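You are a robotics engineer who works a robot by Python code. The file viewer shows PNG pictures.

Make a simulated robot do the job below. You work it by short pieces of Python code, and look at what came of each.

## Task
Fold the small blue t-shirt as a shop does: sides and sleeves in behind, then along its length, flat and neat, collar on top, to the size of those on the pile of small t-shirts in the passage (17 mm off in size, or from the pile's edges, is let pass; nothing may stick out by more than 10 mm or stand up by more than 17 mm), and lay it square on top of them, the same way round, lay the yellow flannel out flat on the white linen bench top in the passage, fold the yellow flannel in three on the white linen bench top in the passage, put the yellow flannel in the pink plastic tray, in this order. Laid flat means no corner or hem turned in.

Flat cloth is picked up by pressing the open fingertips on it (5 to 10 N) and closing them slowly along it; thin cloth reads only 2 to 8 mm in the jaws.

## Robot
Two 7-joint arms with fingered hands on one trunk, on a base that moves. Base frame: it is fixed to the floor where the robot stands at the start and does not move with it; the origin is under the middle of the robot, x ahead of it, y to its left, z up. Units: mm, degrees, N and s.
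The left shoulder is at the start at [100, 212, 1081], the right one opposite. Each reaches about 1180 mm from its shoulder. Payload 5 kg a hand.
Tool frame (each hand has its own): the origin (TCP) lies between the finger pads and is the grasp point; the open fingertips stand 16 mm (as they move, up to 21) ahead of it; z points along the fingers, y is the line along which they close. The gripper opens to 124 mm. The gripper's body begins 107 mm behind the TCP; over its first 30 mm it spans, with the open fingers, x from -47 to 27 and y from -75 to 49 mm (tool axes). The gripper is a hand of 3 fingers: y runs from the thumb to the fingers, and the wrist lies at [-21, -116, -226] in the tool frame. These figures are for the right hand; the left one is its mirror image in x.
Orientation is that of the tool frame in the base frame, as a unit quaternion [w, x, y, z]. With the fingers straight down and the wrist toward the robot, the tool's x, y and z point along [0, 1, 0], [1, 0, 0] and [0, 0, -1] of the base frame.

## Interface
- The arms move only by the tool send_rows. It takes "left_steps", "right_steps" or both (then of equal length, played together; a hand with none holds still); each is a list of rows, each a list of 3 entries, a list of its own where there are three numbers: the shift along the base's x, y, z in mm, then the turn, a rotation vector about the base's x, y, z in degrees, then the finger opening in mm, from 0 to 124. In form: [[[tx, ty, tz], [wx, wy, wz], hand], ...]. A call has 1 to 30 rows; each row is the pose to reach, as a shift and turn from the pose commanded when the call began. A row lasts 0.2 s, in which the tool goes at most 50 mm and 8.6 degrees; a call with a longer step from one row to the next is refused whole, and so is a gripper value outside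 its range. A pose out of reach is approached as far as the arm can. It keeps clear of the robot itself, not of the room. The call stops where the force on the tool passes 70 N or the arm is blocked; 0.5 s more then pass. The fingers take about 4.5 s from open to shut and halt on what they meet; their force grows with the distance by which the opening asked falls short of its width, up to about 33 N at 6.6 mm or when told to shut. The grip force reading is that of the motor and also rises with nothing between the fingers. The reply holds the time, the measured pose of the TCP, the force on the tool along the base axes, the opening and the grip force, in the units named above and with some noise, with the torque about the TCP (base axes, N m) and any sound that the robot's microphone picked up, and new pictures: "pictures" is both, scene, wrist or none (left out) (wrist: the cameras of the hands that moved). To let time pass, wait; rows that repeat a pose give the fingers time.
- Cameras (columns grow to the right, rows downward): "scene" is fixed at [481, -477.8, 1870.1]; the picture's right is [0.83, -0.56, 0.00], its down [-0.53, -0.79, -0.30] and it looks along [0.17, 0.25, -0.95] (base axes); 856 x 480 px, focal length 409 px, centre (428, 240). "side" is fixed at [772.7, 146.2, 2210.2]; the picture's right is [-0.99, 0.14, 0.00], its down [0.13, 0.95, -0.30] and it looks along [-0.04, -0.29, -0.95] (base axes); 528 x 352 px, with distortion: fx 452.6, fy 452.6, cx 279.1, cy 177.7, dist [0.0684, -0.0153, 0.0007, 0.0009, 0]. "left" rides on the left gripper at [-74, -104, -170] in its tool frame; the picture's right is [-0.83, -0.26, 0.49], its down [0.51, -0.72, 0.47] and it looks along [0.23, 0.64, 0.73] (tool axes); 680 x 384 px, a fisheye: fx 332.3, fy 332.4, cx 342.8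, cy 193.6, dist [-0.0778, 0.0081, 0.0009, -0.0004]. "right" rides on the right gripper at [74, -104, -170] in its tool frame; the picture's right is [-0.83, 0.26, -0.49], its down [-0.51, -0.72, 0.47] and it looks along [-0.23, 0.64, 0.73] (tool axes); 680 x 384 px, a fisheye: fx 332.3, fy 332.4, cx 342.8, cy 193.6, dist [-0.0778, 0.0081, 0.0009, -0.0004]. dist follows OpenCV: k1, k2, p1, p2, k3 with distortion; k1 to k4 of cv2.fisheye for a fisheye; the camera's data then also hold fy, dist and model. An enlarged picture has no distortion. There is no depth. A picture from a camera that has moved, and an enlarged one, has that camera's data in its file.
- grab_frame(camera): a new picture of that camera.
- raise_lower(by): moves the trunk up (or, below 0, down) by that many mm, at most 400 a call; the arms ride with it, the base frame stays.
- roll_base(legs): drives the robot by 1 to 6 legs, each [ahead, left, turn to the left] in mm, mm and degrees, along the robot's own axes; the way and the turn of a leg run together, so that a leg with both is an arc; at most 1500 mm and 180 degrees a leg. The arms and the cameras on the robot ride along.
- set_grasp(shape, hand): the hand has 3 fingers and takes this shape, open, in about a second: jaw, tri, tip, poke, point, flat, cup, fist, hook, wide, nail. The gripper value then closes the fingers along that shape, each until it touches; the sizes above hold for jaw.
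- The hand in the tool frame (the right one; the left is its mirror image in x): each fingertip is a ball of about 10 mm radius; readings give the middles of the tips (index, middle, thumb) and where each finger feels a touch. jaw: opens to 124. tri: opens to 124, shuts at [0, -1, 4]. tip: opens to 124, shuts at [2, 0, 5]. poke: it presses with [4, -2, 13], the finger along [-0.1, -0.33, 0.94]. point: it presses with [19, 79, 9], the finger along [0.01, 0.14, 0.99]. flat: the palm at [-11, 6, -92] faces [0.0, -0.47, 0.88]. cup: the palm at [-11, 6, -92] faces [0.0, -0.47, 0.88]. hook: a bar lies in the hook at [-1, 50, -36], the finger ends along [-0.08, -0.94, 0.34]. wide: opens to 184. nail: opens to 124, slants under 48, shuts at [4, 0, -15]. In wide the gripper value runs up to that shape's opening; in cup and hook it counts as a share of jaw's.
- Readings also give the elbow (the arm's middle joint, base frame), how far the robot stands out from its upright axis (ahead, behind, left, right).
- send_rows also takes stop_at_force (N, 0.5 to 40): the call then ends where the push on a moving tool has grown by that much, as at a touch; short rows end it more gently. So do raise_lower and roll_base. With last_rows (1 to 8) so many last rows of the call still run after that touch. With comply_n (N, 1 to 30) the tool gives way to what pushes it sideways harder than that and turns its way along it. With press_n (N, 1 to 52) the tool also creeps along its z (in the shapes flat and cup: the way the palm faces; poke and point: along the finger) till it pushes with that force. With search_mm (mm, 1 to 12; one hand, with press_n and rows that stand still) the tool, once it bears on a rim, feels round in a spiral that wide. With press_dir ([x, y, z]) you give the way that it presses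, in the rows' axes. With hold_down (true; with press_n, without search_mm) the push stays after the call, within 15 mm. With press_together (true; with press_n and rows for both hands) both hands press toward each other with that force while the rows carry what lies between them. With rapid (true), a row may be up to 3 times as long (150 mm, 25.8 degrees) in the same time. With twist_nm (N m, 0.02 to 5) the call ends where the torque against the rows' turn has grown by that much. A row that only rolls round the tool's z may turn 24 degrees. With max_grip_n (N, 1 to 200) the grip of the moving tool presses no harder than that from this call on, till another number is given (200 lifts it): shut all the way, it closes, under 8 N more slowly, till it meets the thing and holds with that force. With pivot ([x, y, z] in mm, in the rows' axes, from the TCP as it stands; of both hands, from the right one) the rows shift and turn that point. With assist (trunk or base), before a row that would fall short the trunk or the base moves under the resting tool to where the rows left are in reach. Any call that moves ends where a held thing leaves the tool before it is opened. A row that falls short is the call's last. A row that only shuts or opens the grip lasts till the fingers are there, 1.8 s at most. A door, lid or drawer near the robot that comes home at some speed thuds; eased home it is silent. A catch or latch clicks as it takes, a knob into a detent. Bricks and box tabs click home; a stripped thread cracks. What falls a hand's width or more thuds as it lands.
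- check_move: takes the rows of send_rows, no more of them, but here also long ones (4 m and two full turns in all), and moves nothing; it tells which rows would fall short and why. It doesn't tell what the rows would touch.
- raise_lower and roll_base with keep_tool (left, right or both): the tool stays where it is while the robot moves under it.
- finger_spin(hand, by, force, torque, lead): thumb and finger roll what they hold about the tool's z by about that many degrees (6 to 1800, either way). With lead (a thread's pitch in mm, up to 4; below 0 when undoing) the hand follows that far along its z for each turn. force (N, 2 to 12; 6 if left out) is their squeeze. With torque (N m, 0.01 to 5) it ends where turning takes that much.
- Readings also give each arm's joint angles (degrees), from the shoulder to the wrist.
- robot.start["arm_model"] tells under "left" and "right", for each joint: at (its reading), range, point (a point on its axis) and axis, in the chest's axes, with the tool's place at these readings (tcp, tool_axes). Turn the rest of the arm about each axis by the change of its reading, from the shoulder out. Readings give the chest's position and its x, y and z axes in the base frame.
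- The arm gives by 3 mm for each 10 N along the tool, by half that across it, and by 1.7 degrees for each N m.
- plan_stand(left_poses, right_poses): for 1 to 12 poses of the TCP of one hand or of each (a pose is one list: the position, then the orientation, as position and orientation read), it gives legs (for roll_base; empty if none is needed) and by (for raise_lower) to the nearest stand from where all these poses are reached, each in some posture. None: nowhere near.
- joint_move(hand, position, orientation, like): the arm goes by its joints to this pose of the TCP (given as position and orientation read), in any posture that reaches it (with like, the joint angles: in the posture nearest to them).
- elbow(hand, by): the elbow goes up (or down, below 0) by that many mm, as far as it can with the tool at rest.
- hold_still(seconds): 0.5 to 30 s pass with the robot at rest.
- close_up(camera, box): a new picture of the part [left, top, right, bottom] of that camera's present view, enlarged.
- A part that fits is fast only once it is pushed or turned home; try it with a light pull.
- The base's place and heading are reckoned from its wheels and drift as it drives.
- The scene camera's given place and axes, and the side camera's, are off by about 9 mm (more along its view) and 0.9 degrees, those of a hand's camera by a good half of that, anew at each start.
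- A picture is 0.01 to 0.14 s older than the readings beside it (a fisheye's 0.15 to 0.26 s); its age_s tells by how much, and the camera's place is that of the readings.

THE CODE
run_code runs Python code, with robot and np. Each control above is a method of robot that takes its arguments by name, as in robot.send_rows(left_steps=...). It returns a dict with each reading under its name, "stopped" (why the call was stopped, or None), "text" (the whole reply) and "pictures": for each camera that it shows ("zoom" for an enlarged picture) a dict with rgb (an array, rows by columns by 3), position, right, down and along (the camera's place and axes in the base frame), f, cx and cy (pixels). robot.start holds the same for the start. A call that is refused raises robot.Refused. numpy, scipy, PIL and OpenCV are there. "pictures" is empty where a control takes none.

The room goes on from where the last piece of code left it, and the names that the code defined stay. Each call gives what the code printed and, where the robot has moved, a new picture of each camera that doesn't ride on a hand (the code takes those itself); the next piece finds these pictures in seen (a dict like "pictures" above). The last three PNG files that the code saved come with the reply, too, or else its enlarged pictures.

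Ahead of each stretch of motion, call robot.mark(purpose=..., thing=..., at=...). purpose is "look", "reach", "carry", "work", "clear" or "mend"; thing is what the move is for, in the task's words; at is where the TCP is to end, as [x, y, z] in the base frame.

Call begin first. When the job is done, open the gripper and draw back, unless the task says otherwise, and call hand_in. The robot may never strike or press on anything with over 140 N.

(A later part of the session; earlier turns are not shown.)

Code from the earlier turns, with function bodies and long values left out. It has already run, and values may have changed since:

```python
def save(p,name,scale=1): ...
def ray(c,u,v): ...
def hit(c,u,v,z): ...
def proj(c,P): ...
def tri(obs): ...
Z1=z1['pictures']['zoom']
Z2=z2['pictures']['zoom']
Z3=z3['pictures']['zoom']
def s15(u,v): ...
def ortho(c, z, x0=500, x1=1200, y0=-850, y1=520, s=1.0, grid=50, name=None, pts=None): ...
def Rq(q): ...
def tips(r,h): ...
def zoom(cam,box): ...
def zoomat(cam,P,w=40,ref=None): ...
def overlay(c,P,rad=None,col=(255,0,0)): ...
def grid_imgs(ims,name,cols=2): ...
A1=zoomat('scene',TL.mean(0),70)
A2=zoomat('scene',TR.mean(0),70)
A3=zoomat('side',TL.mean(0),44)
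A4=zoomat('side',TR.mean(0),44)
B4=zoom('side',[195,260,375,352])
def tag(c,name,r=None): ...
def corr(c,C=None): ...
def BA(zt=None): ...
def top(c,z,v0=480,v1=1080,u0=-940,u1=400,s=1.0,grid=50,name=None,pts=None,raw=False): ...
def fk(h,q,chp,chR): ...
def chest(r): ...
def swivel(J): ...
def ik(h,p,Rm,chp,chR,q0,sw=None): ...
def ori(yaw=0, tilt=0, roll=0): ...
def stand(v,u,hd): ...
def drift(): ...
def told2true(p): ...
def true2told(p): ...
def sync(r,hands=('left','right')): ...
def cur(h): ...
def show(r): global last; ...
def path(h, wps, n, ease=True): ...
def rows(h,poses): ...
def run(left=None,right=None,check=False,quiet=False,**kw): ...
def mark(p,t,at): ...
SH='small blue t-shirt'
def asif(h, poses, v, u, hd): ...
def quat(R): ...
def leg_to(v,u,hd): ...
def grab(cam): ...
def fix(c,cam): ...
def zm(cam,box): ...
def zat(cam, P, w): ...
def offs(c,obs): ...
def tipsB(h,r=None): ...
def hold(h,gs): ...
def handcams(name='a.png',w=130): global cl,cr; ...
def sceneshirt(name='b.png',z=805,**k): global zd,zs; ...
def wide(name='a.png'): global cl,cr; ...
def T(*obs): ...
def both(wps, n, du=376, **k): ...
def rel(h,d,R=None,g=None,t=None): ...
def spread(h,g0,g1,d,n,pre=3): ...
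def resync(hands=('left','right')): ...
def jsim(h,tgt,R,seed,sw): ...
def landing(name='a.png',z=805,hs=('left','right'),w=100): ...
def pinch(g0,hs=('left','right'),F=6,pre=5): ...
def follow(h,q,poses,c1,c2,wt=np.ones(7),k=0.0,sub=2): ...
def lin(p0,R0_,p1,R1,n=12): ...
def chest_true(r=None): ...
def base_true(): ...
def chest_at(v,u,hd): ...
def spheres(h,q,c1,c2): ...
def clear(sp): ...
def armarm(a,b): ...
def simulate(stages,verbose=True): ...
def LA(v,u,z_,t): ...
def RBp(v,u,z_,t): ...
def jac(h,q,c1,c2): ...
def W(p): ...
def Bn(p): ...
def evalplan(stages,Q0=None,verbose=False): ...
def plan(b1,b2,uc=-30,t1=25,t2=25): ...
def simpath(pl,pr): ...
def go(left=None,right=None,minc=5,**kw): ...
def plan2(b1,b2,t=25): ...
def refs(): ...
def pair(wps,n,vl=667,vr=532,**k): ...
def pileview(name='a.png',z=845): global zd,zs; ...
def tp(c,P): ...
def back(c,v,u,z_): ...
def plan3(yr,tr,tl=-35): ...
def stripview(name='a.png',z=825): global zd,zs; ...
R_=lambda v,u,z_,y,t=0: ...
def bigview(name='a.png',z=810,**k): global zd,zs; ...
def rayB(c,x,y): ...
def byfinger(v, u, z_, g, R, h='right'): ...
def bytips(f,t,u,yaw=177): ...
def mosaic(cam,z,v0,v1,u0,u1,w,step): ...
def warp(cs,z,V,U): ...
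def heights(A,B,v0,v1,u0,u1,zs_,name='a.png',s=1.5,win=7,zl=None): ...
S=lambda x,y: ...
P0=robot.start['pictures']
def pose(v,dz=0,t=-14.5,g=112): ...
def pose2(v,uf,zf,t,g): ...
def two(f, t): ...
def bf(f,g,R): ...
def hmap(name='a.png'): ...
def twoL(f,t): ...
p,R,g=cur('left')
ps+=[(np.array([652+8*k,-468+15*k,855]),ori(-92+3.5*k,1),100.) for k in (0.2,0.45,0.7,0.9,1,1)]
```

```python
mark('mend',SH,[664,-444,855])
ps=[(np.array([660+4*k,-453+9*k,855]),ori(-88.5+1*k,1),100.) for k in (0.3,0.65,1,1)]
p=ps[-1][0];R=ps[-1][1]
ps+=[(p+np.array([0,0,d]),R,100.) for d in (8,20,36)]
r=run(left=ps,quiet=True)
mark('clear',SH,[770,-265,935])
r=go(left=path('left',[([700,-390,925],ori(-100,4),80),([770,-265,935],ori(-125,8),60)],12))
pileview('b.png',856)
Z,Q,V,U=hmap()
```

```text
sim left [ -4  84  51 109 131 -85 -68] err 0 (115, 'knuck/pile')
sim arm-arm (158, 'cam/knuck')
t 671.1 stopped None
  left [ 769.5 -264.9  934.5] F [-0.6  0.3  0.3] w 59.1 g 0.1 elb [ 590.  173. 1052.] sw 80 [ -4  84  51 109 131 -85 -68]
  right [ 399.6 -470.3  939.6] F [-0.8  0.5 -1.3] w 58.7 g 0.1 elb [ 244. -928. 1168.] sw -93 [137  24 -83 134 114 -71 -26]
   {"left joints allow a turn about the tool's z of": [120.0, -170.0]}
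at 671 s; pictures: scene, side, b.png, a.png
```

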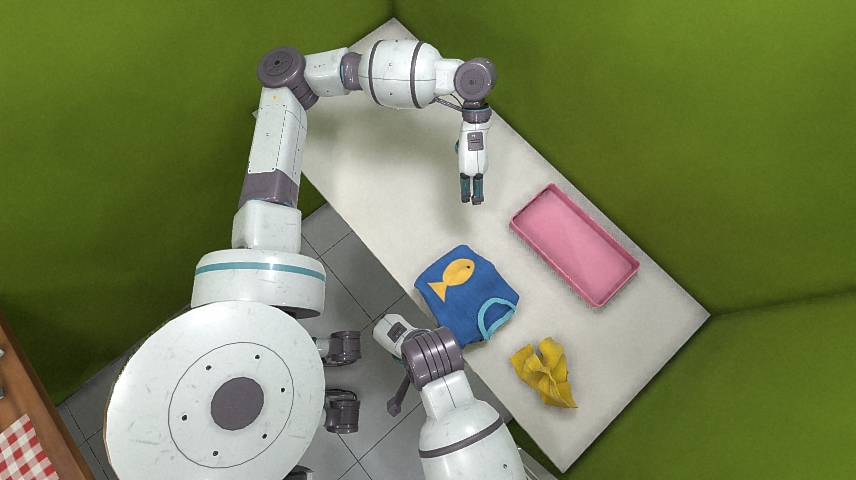

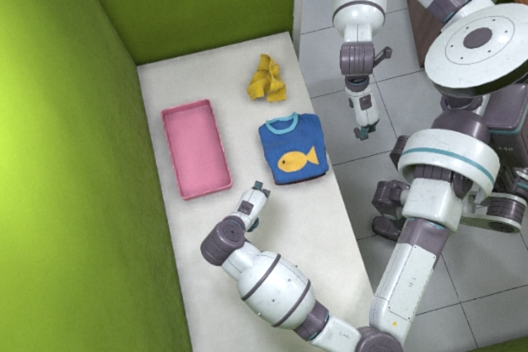

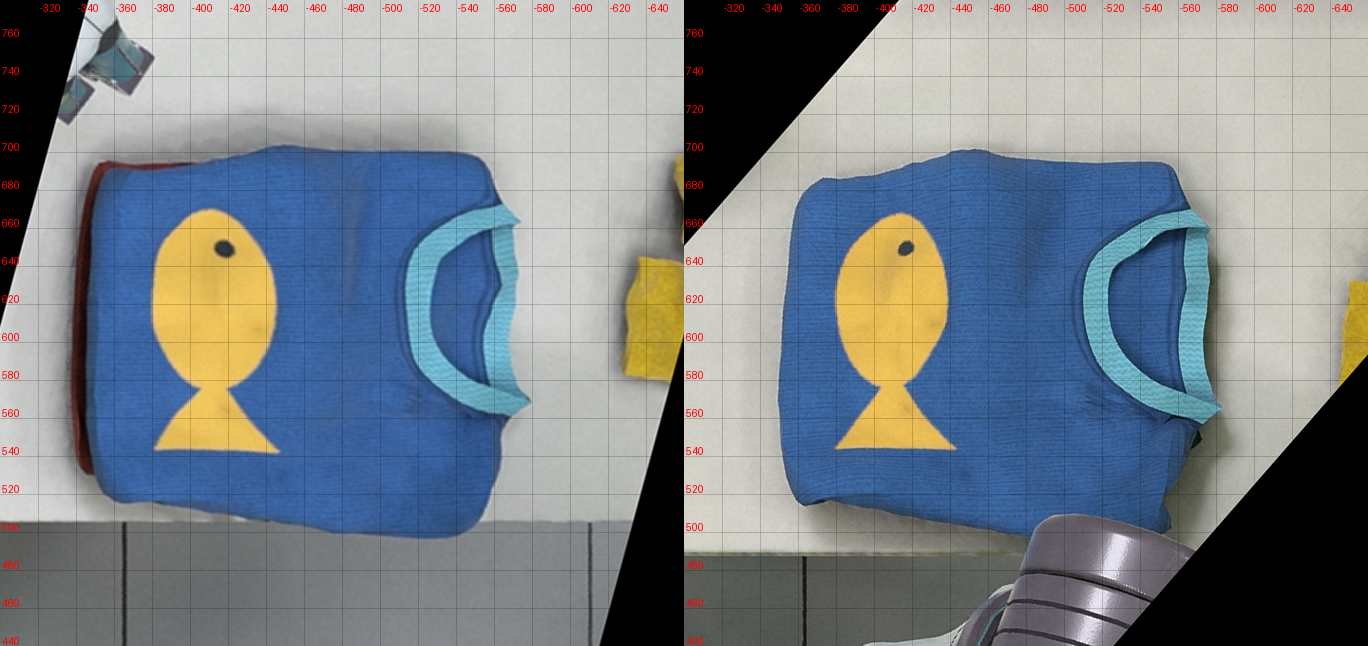

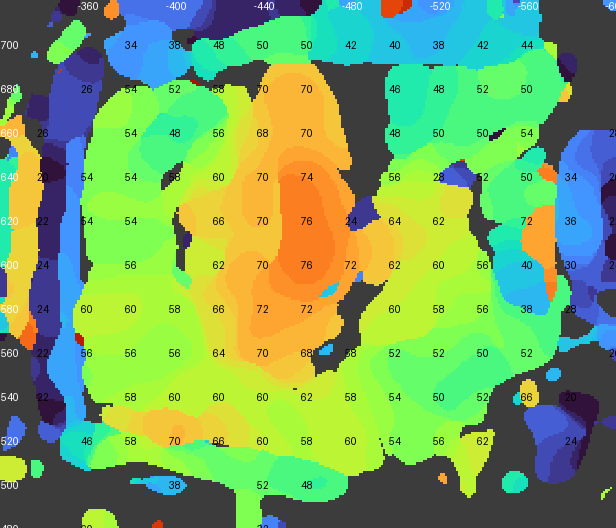

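```python
zr=zat('right',[580,-470,850],130); zl=zat('left',[600,-470,850],110)
from PIL import Image
Image.fromarray(zr['rgb']).save('a.png'); Image.fromarray(zl['rgb']).save('b.png')
print(zr['rgb'].shape, zl['rgb'].shape)
```

```text
(680, 680, 3) (680, 680, 3)
at 671 s; pictures: a.png, b.png
```

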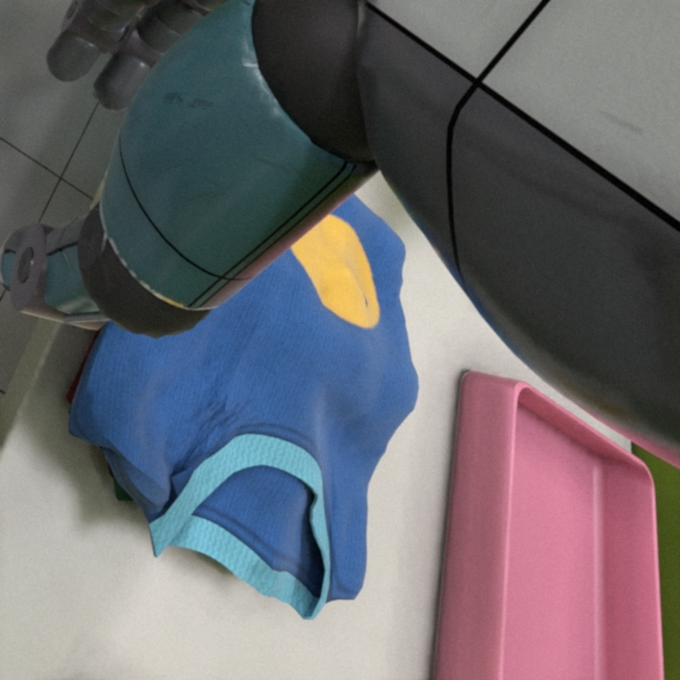

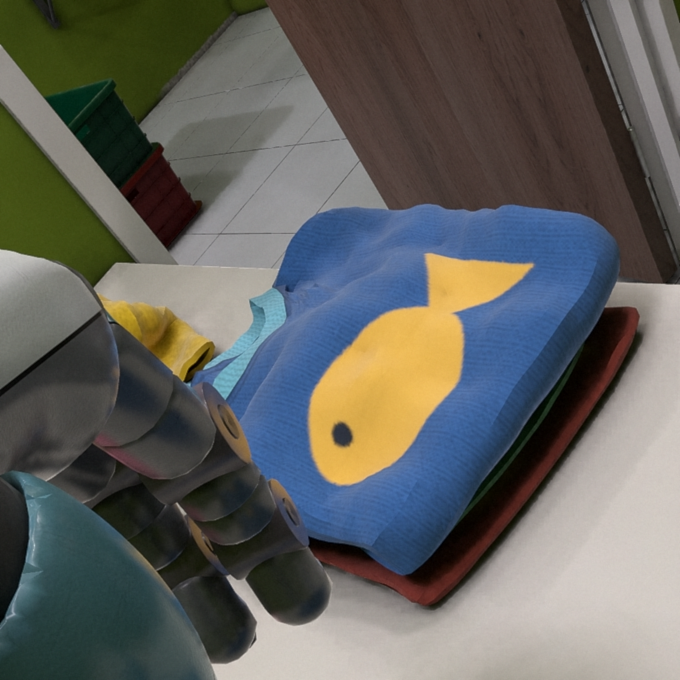

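```python
zs=zat('scene',[590,-490,855],72); zd=zat('side',[590,-490,855],58)
Image.fromarray(zs['rgb']).save('a.png'); Image.fromarray(zd['rgb']).resize((1056,704),Image.BICUBIC).save('b.png')
print(zs['rgb'].shape, zd['rgb'].shape)
```

```text
(480, 856, 3) (354, 528, 3)
at 671 s; pictures: a.png, b.png
```

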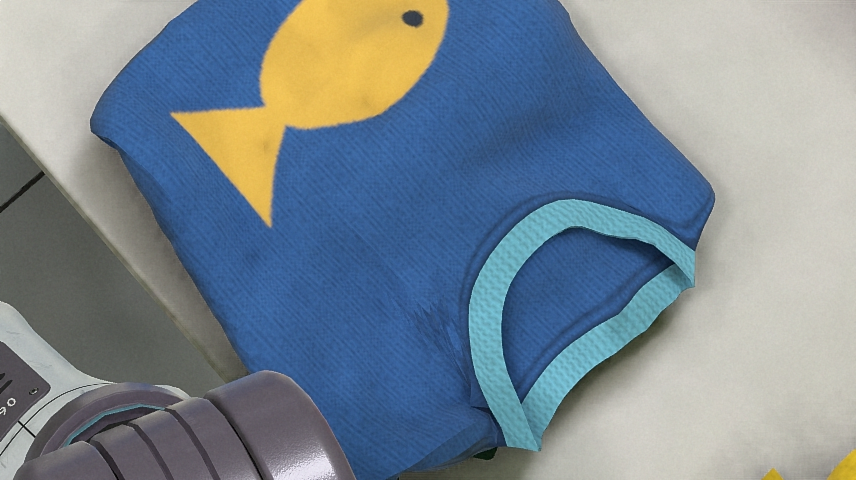

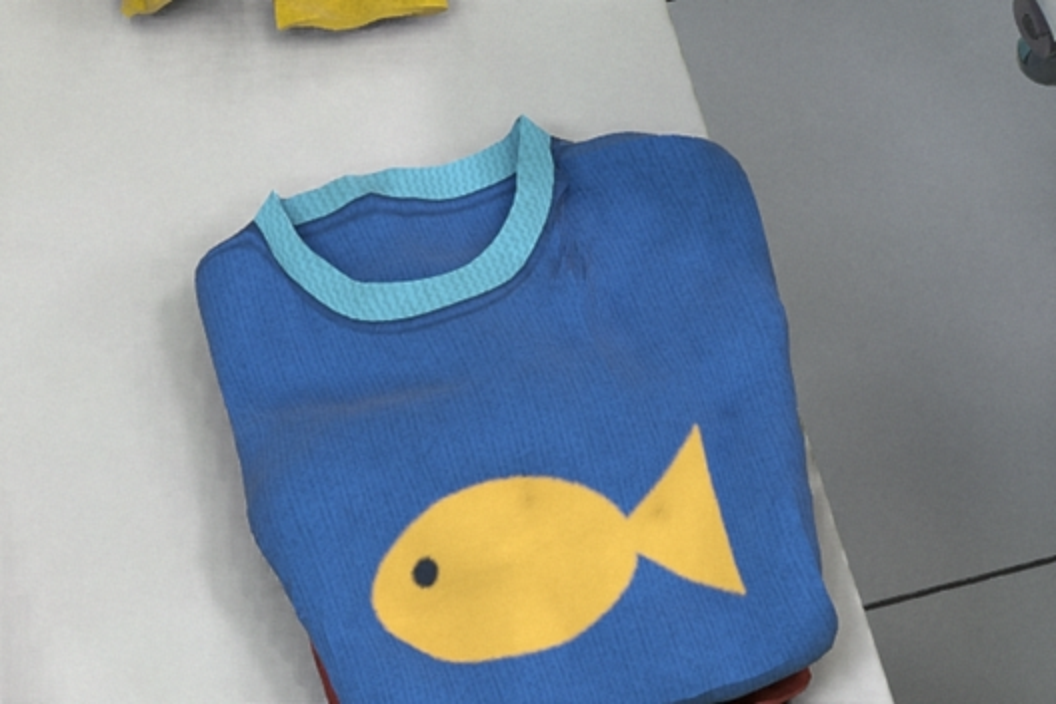

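```python
zs=zat('scene',[630,-745,820],60); zd=zat('side',[630,-745,820],45)
grid_imgs([top(zd,815,v0=520,v1=750,u0=-880,u1=-600,s=2.4,grid=20),top(zs,815,v0=520,v1=750,u0=-880,u1=-600,s=2.4,grid=20)],'b.png')
zr=zat('right',[630,-745,820],100)
grid_imgs([zs['rgb'],zr['rgb']],'a.png')
```

```text
at 671 s; pictures: b.png, a.png
```

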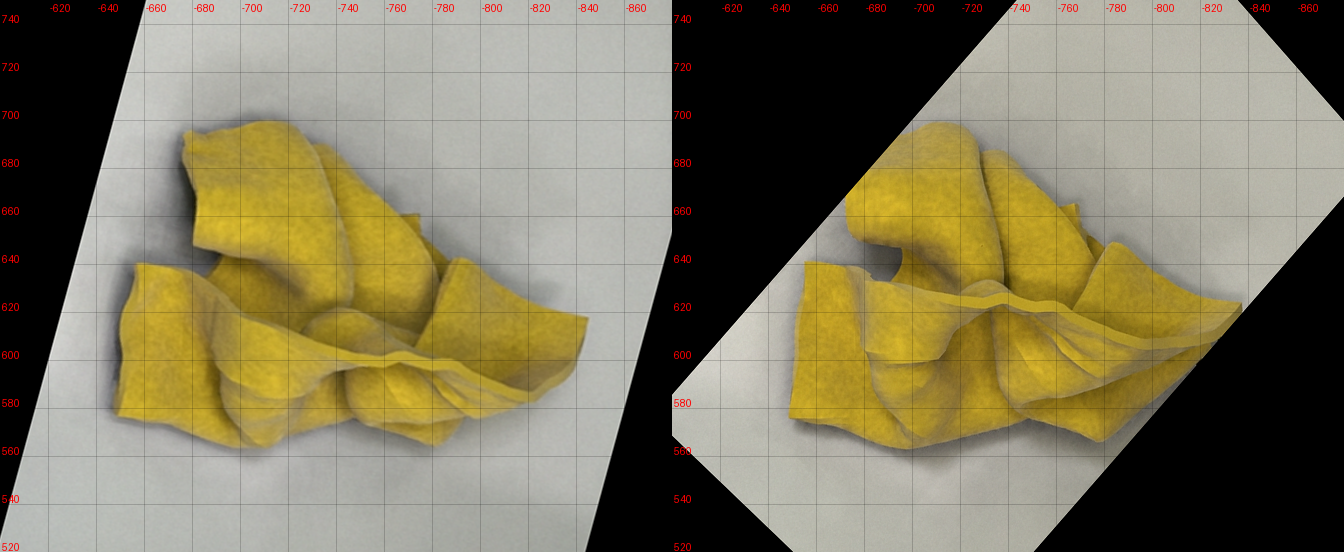

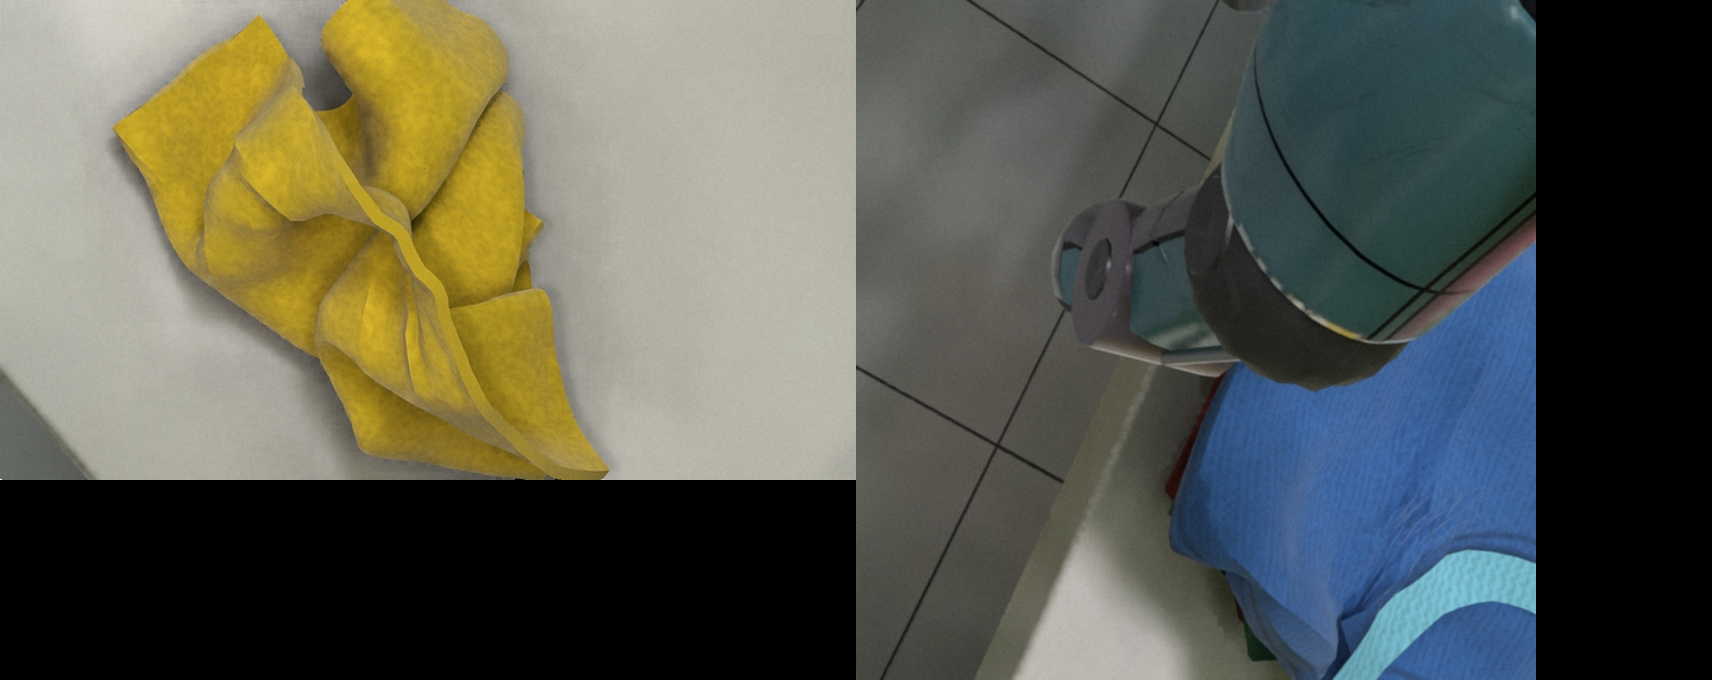

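```python
for yaw,tl in((90,-3),(95,0),(85,0),(100,1),(110,1)):
    print('R',yaw,tl,evalplan([dict(name='a',right=R_(522,-497,890,yaw,tl)),dict(name='b',right=R_(522,-497,853,yaw,tl),n=2),dict(name='c',right=R_(544,-497,853,yaw+5,tl),n=2)])[:2])
evalplan([dict(name='a',right=R_(522,-497,890,90,0)),dict(name='b',right=R_(522,-497,853,90,0),n=2),dict(name='c',right=R_(544,-497,853,95,0),n=2)],verbose=True)
print(tipsB('right'))
```

```text
R 90 -3 ((41, 'c right fore0/Rwall'), 0)
R 95 0 ((37, 'a right barrel/Rwall'), 0)
R 85 0 ((36, 'c right barrel/Rwall'), 0)
R 100 1 ((35, 'c right fore0/Rwall'), 0)
R 110 1 ((37, 'c right fore0/Rwall'), 0)
a arm-arm (250, 'knuck/knuck')
     l [ -4  84  51 109 131 -85 -68] err 0 (116, 'wrist/back') elb [ 590  173 1052]
     r [125  25 -84 117 115 -67 -42] err 0 (37, 'barrel/Rwall') elb [ 244 -937 1074]
b arm-arm (253, 'knuck/knuck')
     l [ -4  84  51 109 131 -85 -68] err 0 (116, 'wrist/back') elb [ 590  173 1052]
     r [122  25 -86 117 112 -65 -43] err 0 (37, 'barrel/Rwall') elb [ 242 -937 1054]
c arm-arm (242, 'knuck/knuck')
     l [ -4  84  51 109 131 -85 -68] err 0 (116, 'wrist/back') elb [ 590  173 1052]
     r [122  22 -86 112 115 -68 -50] err 0 (36, 'barrel/Rwall') elb [ 263 -924 1050]
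[[ 388.14138547 -434.21893568  924.61839122]
 [ 412.56334656 -433.41038475  925.55863696]
 [ 403.00284811 -510.57692878  947.02026206]]
at 671 s; pictures: none, as the robot has not moved
```

```python
mark('work',SH,[545,-497,851])
ps=path('right',[([480,-488,915],ori(92,-6),52),([526,-497,885],ori(89,0),50),([527,-497,851],ori(89,0),50)],13)
R=ps[-1][1]
ps+=[(np.array([527+18*k,-497,851]),ori(89+5*k,0),50.) for k in (0,0.2,0.45,0.7,0.9,1,1)]
r=go(right=ps)
pileview('b.png',856)
zl=zat('left',[600,-470,850],110); Image.fromarray(zl['rgb']).save('a.png')
```

```text
sim right [122  23 -86 112 114 -68 -49] err 0 (36, 'barrel/Rwall')
sim arm-arm (242, 'knuck/knuck')
t 675.4 stopped None
  left [ 769.5 -264.9  934.6] F [-0.3  0.5  0.2] w 59.5 g 0.0 elb [ 590.  173. 1051.] sw 80 [ -4  84  51 109 131 -85 -68]
  right [ 545.7 -497.1  851.7] F [-2.1 -0.2  0. ] w 49.6 g 0.1 elb [ 264. -924. 1048.] sw -85 [122  22 -86 112 114 -68 -49]
   {"right joints allow a turn about the tool's z of": [190.0, -150.0]}
at 676 s; pictures: scene, side, b.png, a.png
```

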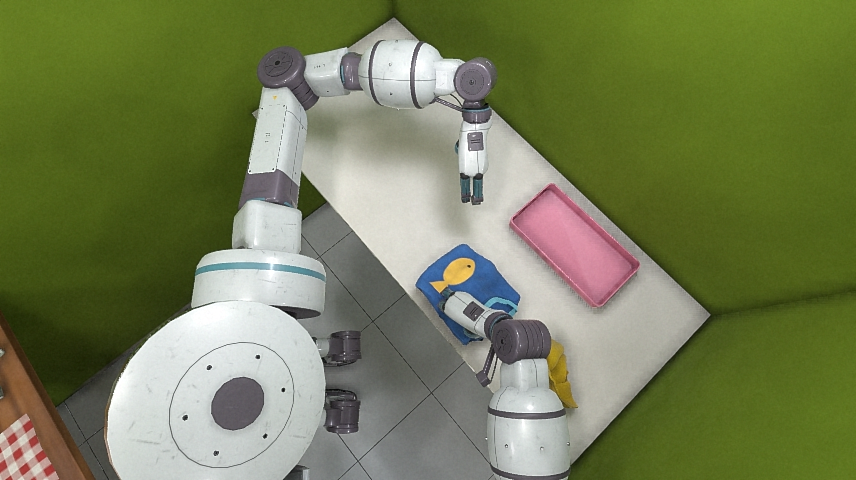

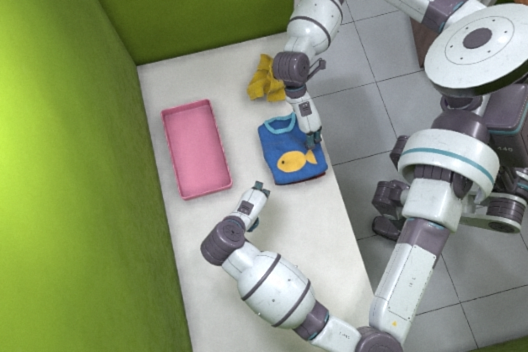

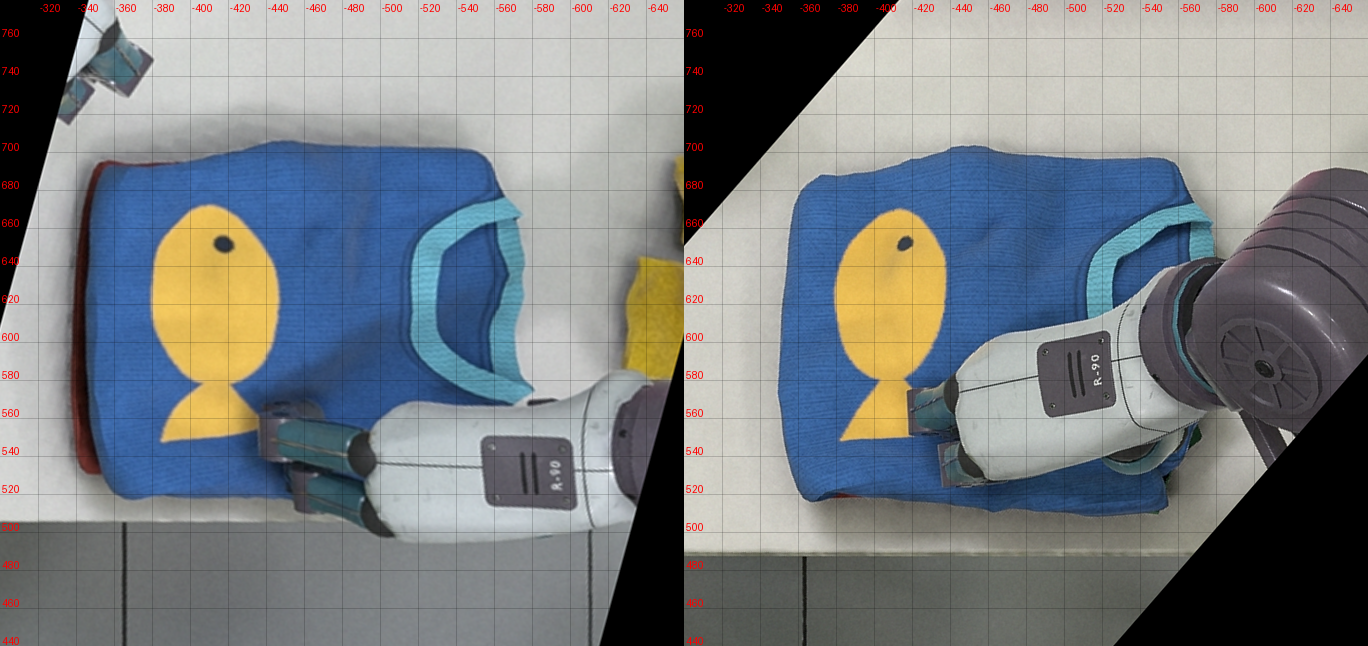

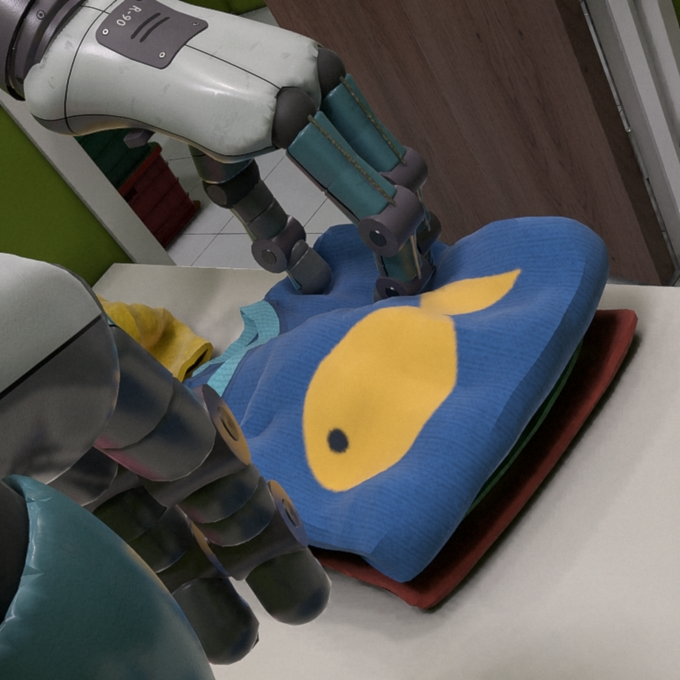

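```python
mark('work',SH,[660,-485,855])
ps=path('left',[([715,-410,925],ori(-104,4),62),([676,-485,895],ori(-92,1),62),([674,-485,855],ori(-92,1),62)],16)
ps+=[(np.array([674-14*k,-485,855]),ori(-92+2*k,1),62.) for k in (0,0.2,0.45,0.7,0.9,1,1)]
r=go(left=ps)
pileview('b.png',856)
```

```text
sim left [-11 107  42 133  90 -40   6] err 0 (72, 'knuck/pile')
sim arm-arm (33, 'knuck/palm')
t 680.7 stopped None
  left [ 661.2 -484.8  855.3] F [0.7 0.6 0.7] w 61.2 g 0.0 elb [ 675.   68. 1171.] sw 103 [-11 107  42 133  90 -40   6]
  right [ 545.7 -497.2  851.6] F [-1.8 -0.2  0. ] w 49.8 g 0.1 elb [ 263. -923. 1048.] sw -85 [122  22 -86 112 114 -68 -49]
   {"left joints allow a turn about the tool's z of": [170.0, -80.0]}
at 681 s; pictures: scene, side, b.png
```

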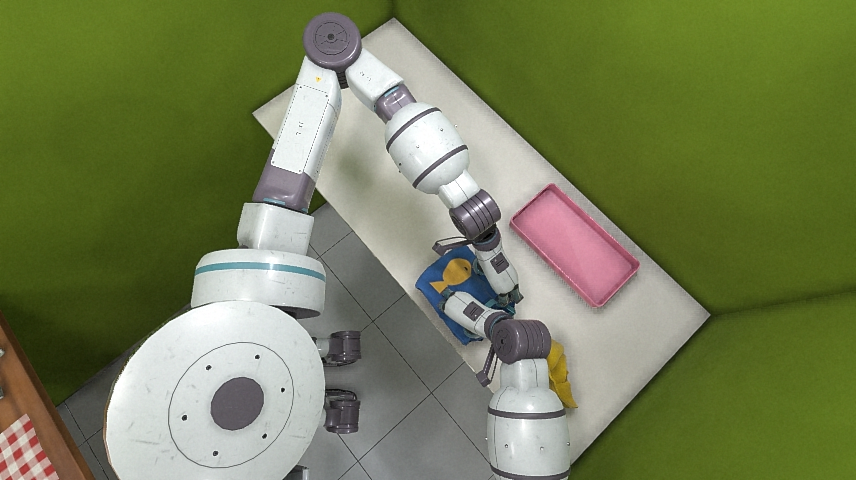

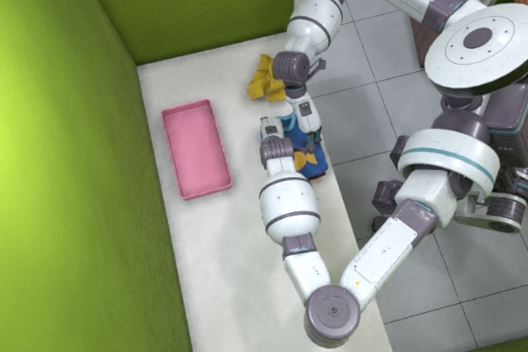

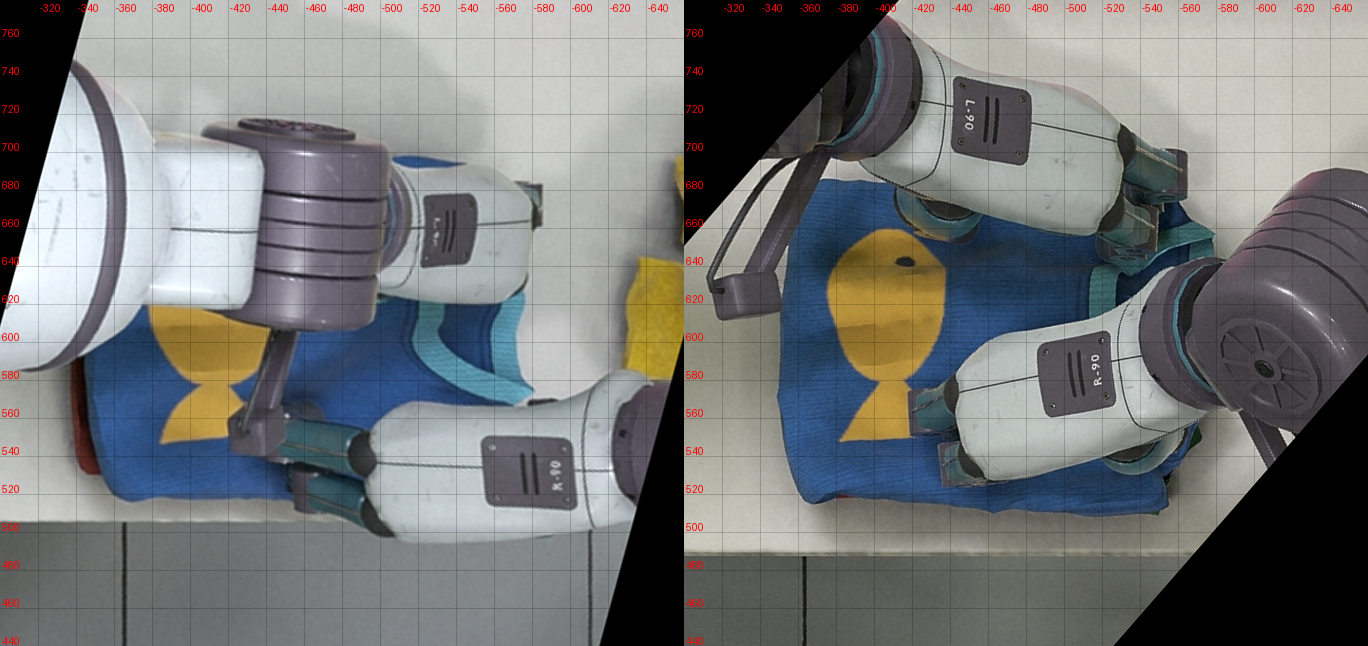

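```python
mark('clear',SH,[770,-265,935])
pl,Rl,gl=cur('left');pr,Rr,gr=cur('right')
L=path('left',[(pl+np.array([0,0,45]),Rl,gl,1.2),([715,-410,930],ori(-104,4),62,2.4),([770,-265,935],ori(-125,8),62,4)],15)
Rr_=path('right',[(pr+np.array([0,0,45]),Rr,gr,1.2),([500,-530,925],ori(90,-8),50,2.6),([450,-570,935],ori(85,-16),50,4)],15)
simpath(L,Rr_)
r=go(left=L,right=Rr_)
pileview('b.png',856)
Z,Q,V,U=hmap()
```

```text
left [ -3  84  51 109 131 -85 -68] err 0 (79, 'knuck/pile') elb [ 591.  173. 1052.]
right [135  33 -85 127 113 -75 -31] err 0 (37, 'barrel/Rwall') elb [ 183. -960. 1151.]
arm-arm (34, 'knuck/palm')
sim left [ -3  84  51 109 131 -85 -68] err 0 (79, 'knuck/pile')
sim right [135  33 -85 127 113 -75 -31] err 0 (37, 'barrel/Rwall')
sim arm-arm (34, 'knuck/palm')
t 684.7 stopped None
  left [ 769.  -265.6  934.3] F [-0.2  0.2  0.2] w 61.2 g 0.0 elb [ 590.  173. 1048.] sw 79 [  0  84  48 109 131 -85 -68]
  right [ 450.2 -569.6  934.6] F [-0.6 -0.  -1.7] w 49.8 g 0.3 elb [ 183. -959. 1154.] sw -92 [136  33 -86 127 112 -75 -32]
   {"left joints allow a turn about the tool's z of": [120.0, -170.0], "right joints allow a turn about the tool's z of": [60.0, -160.0]}
at 685 s; pictures: scene, side, b.png, a.png
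```

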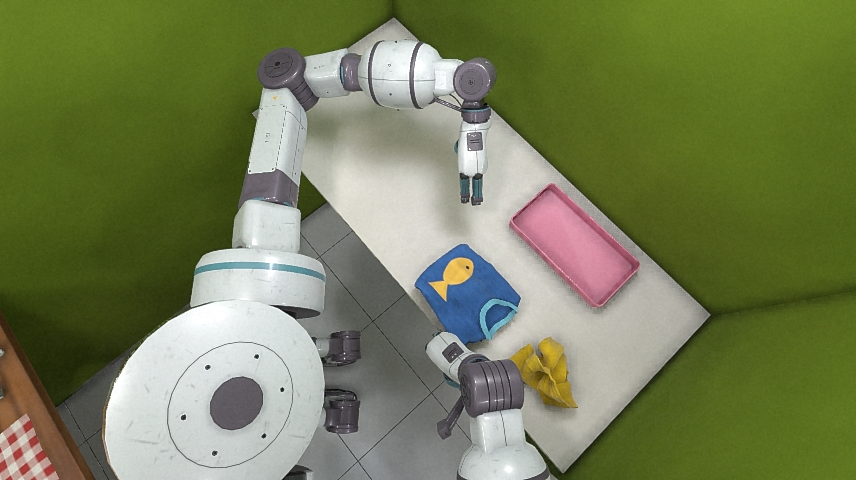

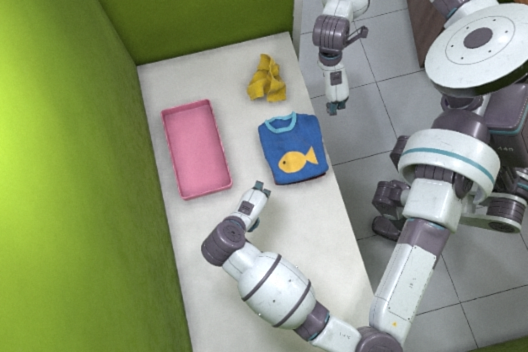

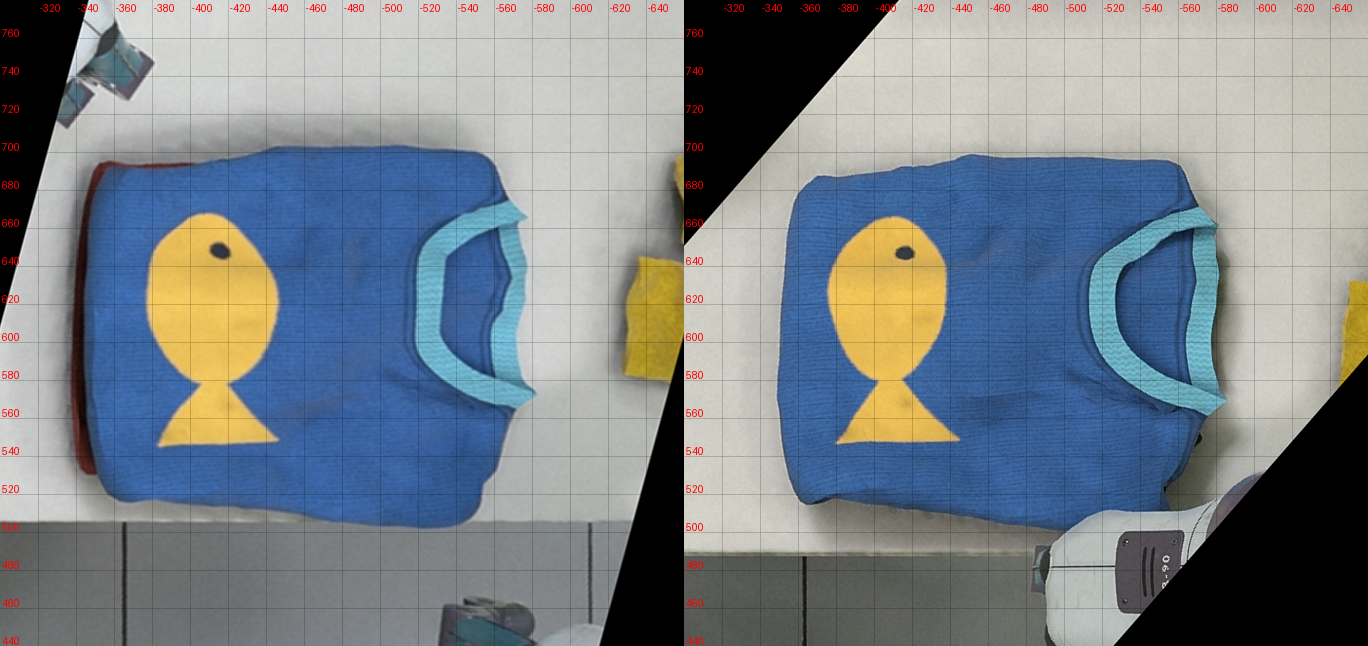

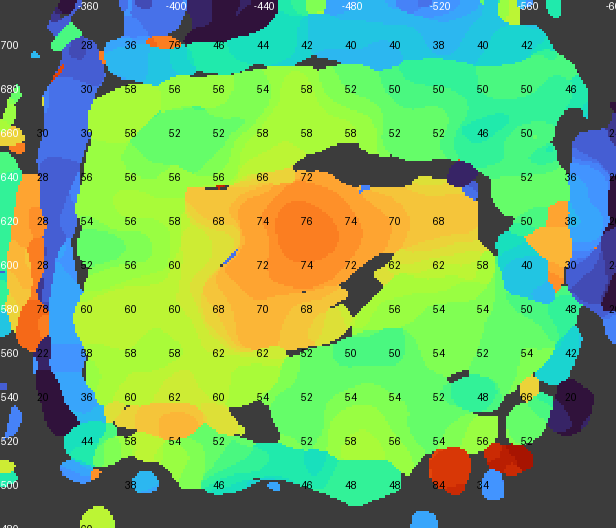

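```python
print(type(P0), P0.keys() if hasattr(P0,'keys') else len(P0))
names=[k for k,v in globals().items() if isinstance(v,dict) and 'rgb' in v]
print(names)
for k in names:
    c=globals()[k]; print(k,c['rgb'].shape,round(c['f']),Bn(np.array(c['position'])).round())
```

```text
<class 'dict'> dict_keys(['scene', 'right', 'left', 'side'])
['z1', 'z2', 'z3', 'Z1', 'Z2', 'Z3', 'L0', 'R0', 'SC', 'SD', 'za', 'zc', 'A1', 'A2', 'A3', 'A4', 'B1', 'B2', 'B3', 'B4', 'B5', 'B6', 'c', 'ZC', 'C1', 'C2', 'cl', 'cr', 'zs', 'zd', 'c3', 'e1', 'e4', 'e5', 'e6', 'e7', 'e8', 'e9', 'cr2', 'c5', 'c6', 'z4', 'cl2', 'zr', 'zl']
z1 (480, 856, 3) 3502 [ 417. -534. 1870.]
z2 (354, 528, 3) 2967 [ 785.   48. 2210.]
z3 (680, 680, 3) 628 [ 639. -431. 1040.]
Z1 (480, 856, 3) 982 [ 417. -534. 1870.]
Z2 (480, 856, 3) 982 [ 417. -534. 1870.]
Z3 (354, 528, 3) 806 [ 785.   48. 2210.]
L0 (384, 680, 3) 332 [ 713. -215. 1242.]
R0 (384, 680, 3) 332 [ 304. -486. 1268.]
SC (480, 856, 3) 409 [ 417. -534. 1870.]
SD (352, 528, 3) 453 [ 785.   48. 2210.]
za (480, 856, 3) 3273 [ 417. -534. 1870.]
zc (480, 856, 3) 1679 [ 417. -534. 1870.]
A1 (480, 856, 3) 2486 [ 417. -534. 1870.]
A2 (480, 856, 3) 2502 [ 417. -534. 1870.]
A3 (354, 528, 3) 2724 [ 785.   48. 2210.]
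A4 (354, 528, 3) 2734 [ 785.   48. 2210.]
B1 (680, 680, 3) 351 [ 304. -486. 1268.]
B2 (680, 680, 3) 865 [ 304. -486. 1268.]
B3 (680, 680, 3) 158 [ 713. -215. 1242.]
B4 (354, 528, 3) 1334 [ 785.   48. 2210.]
B5 (354, 528, 3) 1604 [ 785.   48. 2210.]
B6 (680, 680, 3) 588 [ 713. -215. 1242.]
c (680, 680, 3) 588 [ 713. -215. 1242.]
ZC (480, 856, 3) 1786 [ 417. -534. 1870.]
C1 (680, 680, 3) 588 [ 718. -215. 1243.]
C2 (680, 680, 3) 158 [ 631. -276. 1182.]
cl (384, 680, 3) 332 [ 591. -443. 1088.]
cr (384, 680, 3) 332 [ 456. -570. 1066.]
zs (480, 856, 3) 1592 [ 417. -534. 1870.]
zd (354, 528, 3) 1597 [ 785.   48. 2210.]
c3 (680, 680, 3) 1260 [ 639. -182. 1086.]
e1 (680, 680, 3) 318 [ 661.  -71. 1068.]
e4 (680, 680, 3) 755 [ 643. -156. 1049.]
e5 (354, 528, 3) 2972 [ 785.   48. 2210.]
e6 (480, 856, 3) 3502 [ 417. -534. 1870.]
e7 (680, 680, 3) 1191 [ 562.   46. 1070.]
e8 (680, 680, 3) 382 [ 400. -188. 1020.]
e9 (680, 680, 3) 1147 [ 587. -197. 1071.]
cr2 (680, 680, 3) 924 [ 459. -634. 1288.]
c5 (680, 680, 3) 620 [ 439. -405. 1116.]
c6 (680, 680, 3) 1845 [ 601. -208. 1085.]
z4 (680, 680, 3) 1502 [621. -34. 986.]
cl2 (680, 680, 3) 1358 [581. -49. 996.]
zr (680, 680, 3) 921 [ 331. -535. 1132.]
zl (680, 680, 3) 920 [ 781. -119. 1089.]
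at 685 s; pictures: none, as the robot has not moved
```

```python
ims=[top(c,z,v0=460,v1=740,u0=-620,u1=-320,s=2.2,grid=20) for c,z in((A3,832),(A1,832),(zd,848),(zs,848))]
grid_imgs(ims,'a.png')
```

```text
at 685 s; pictures: a.png
```

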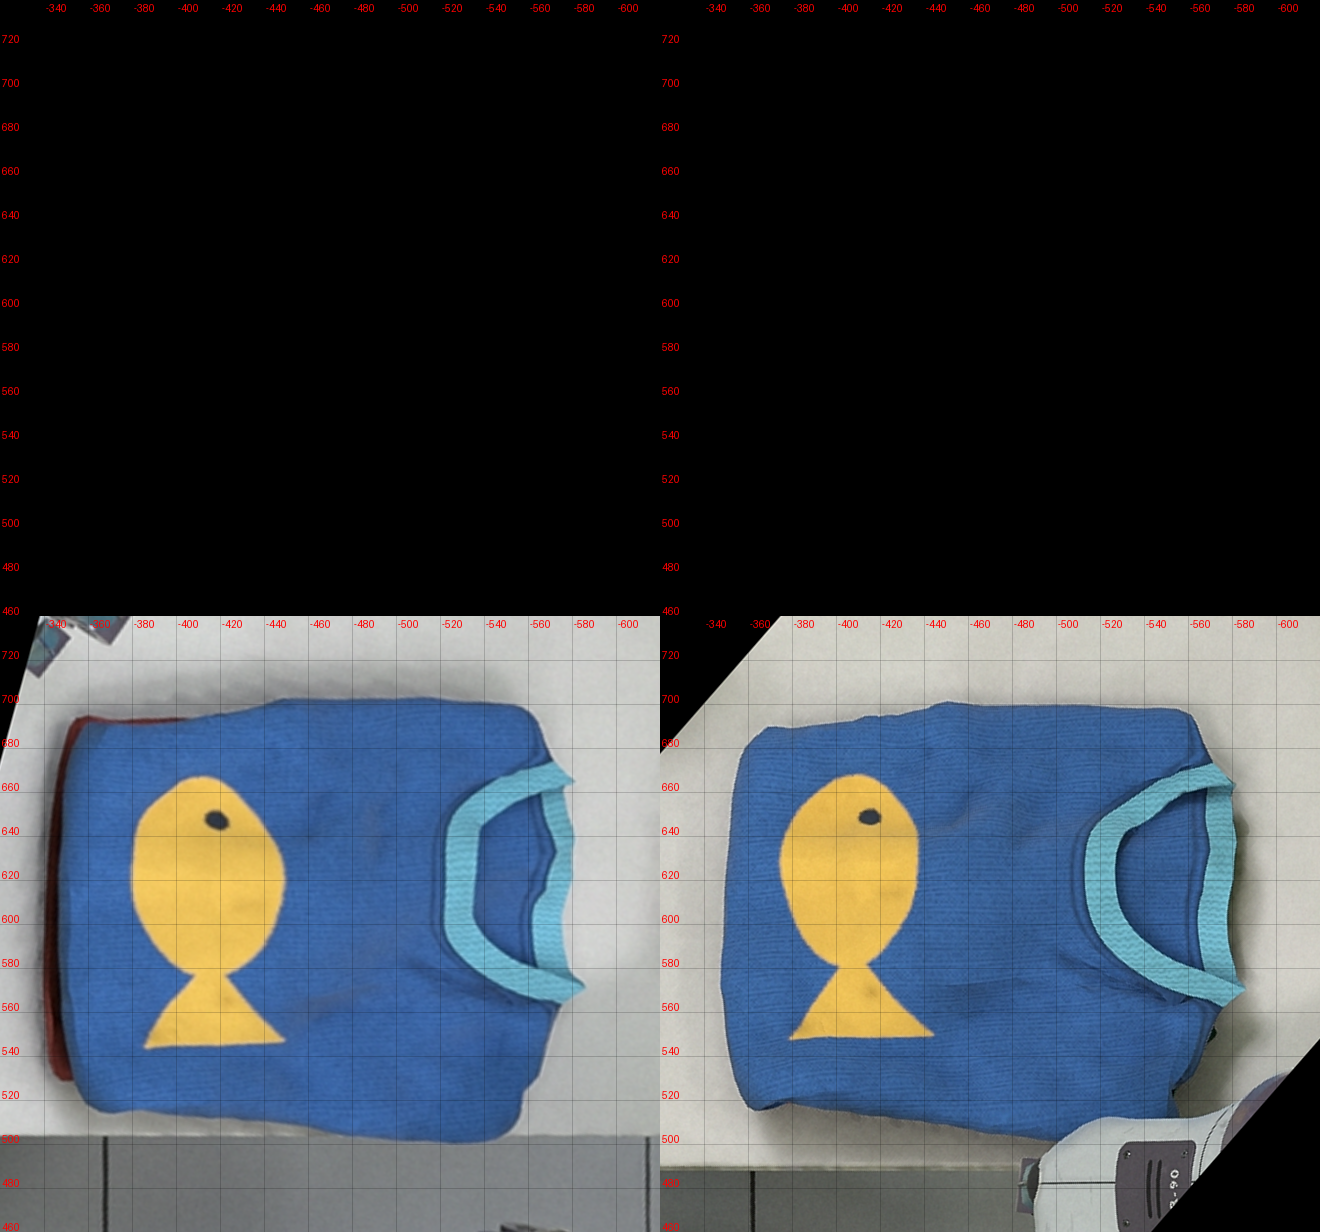

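```python
ims=[top(c,z,v0=460,v1=740,u0=-620,u1=-320,s=1.6,grid=20) for c,z in((Z3,832),(Z1,832),(Z2,832),(A2,832),(A4,832),(B4,832))]
grid_imgs(ims,'a.png',3)
```

```text
at 685 s; pictures: a.png
```

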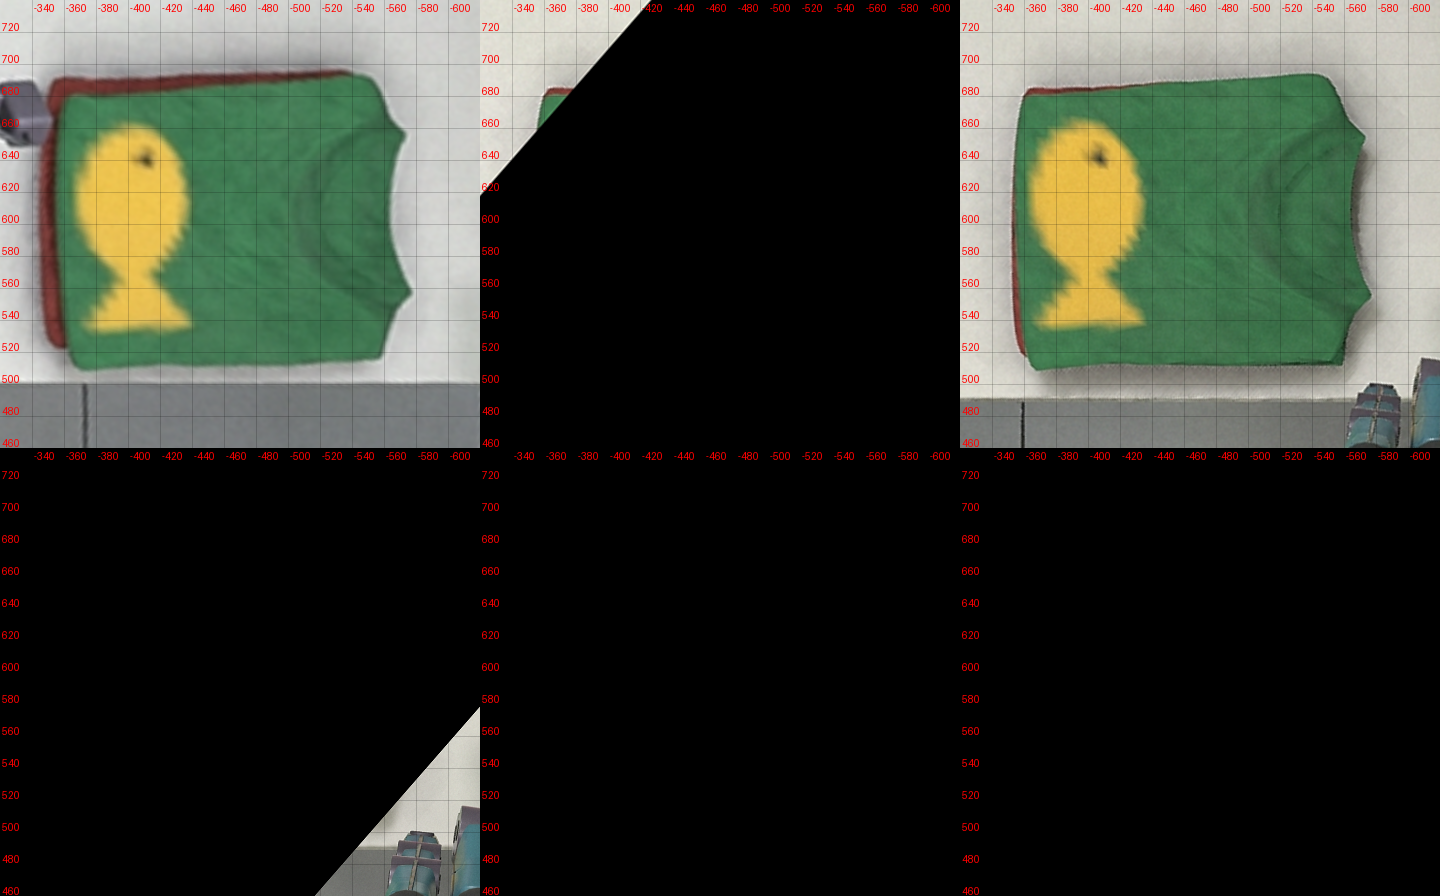

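```python
print(evalplan([dict(name='a',right=R_(470,-503,885,110,0)),dict(name='b',right=R_(472,-503,854,110,0),n=2),dict(name='c',right=R_(522,-503,854,110,0),n=2)],verbose=True)[:2])
R=ori(110,0)
for t in ([9,33,4],[-16,34,5],[0,-33,2]): print(Bn(W(np.array([522,-503,854.]))+R.apply(t)).round())
```

```text
a arm-arm (299, 'knuck/knuck')
     l [  0  84  48 109 131 -85 -68] err 0 (116, 'wrist/back') elb [ 589  174 1048]
     r [123  26 -83 119 121 -76 -59] err 0 (44, 'barrel/Rwall') elb [ 241 -937 1063]
b arm-arm (300, 'knuck/knuck')
     l [  0  84  48 109 131 -85 -68] err 0 (116, 'wrist/back') elb [ 589  174 1048]
     r [121  26 -85 119 119 -75 -60] err 0 (44, 'barrel/Rwall') elb [ 240 -936 1046]
c arm-arm (264, 'knuck/knuck')
     l [  0  84  48 109 131 -85 -68] err 0 (116, 'wrist/back') elb [ 589  174 1048]
     r [121  21 -85 111 119 -76 -63] err 0 (38, 'fore0/Rwall') elb [ 271 -918 1046]
((38, 'c right fore0/Rwall'), 0)
[ 502. -475.  850.]
[ 525. -466.  849.]
[ 533. -534.  852.]
at 685 s; pictures: none, as the robot has not moved
```

```python
mark('work',SH,[522,-503,852])
ps=path('right',[([462,-520,890],ori(104,-4),46),([470,-503,853],ori(110,0),46)],9)
ps+=[(np.array([v,-503,852]),ori(110,0),46.) for v in (476,484,492,500,508,515,520,522,522)]
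r=go(right=ps)
pileview('b.png',856)
zl=zat('left',[600,-470,850],110); Image.fromarray(zl['rgb']).save('a.png')
```

```text
sim right [121  21 -85 111 119 -76 -63] err 0 (38, 'fore0/Rwall')
sim arm-arm (264, 'knuck/knuck')
t 688.4 stopped None
  left [ 769.  -265.5  934.3] F [-0.6  0.4  0.1] w 61.2 g 0.1 elb [ 590.  173. 1048.] sw 79 [  0  84  48 109 131 -85 -68]
  right [ 522.2 -503.4  852.3] F [-1.8 -0.6 -0.4] w 46.5 g 0.0 elb [ 269. -918. 1042.] sw -84 [121  22 -85 112 119 -77 -63]
   {"right joints allow a turn about the tool's z of": [200.0, -130.0]}
at 688 s; pictures: scene, side, b.png, a.png
```

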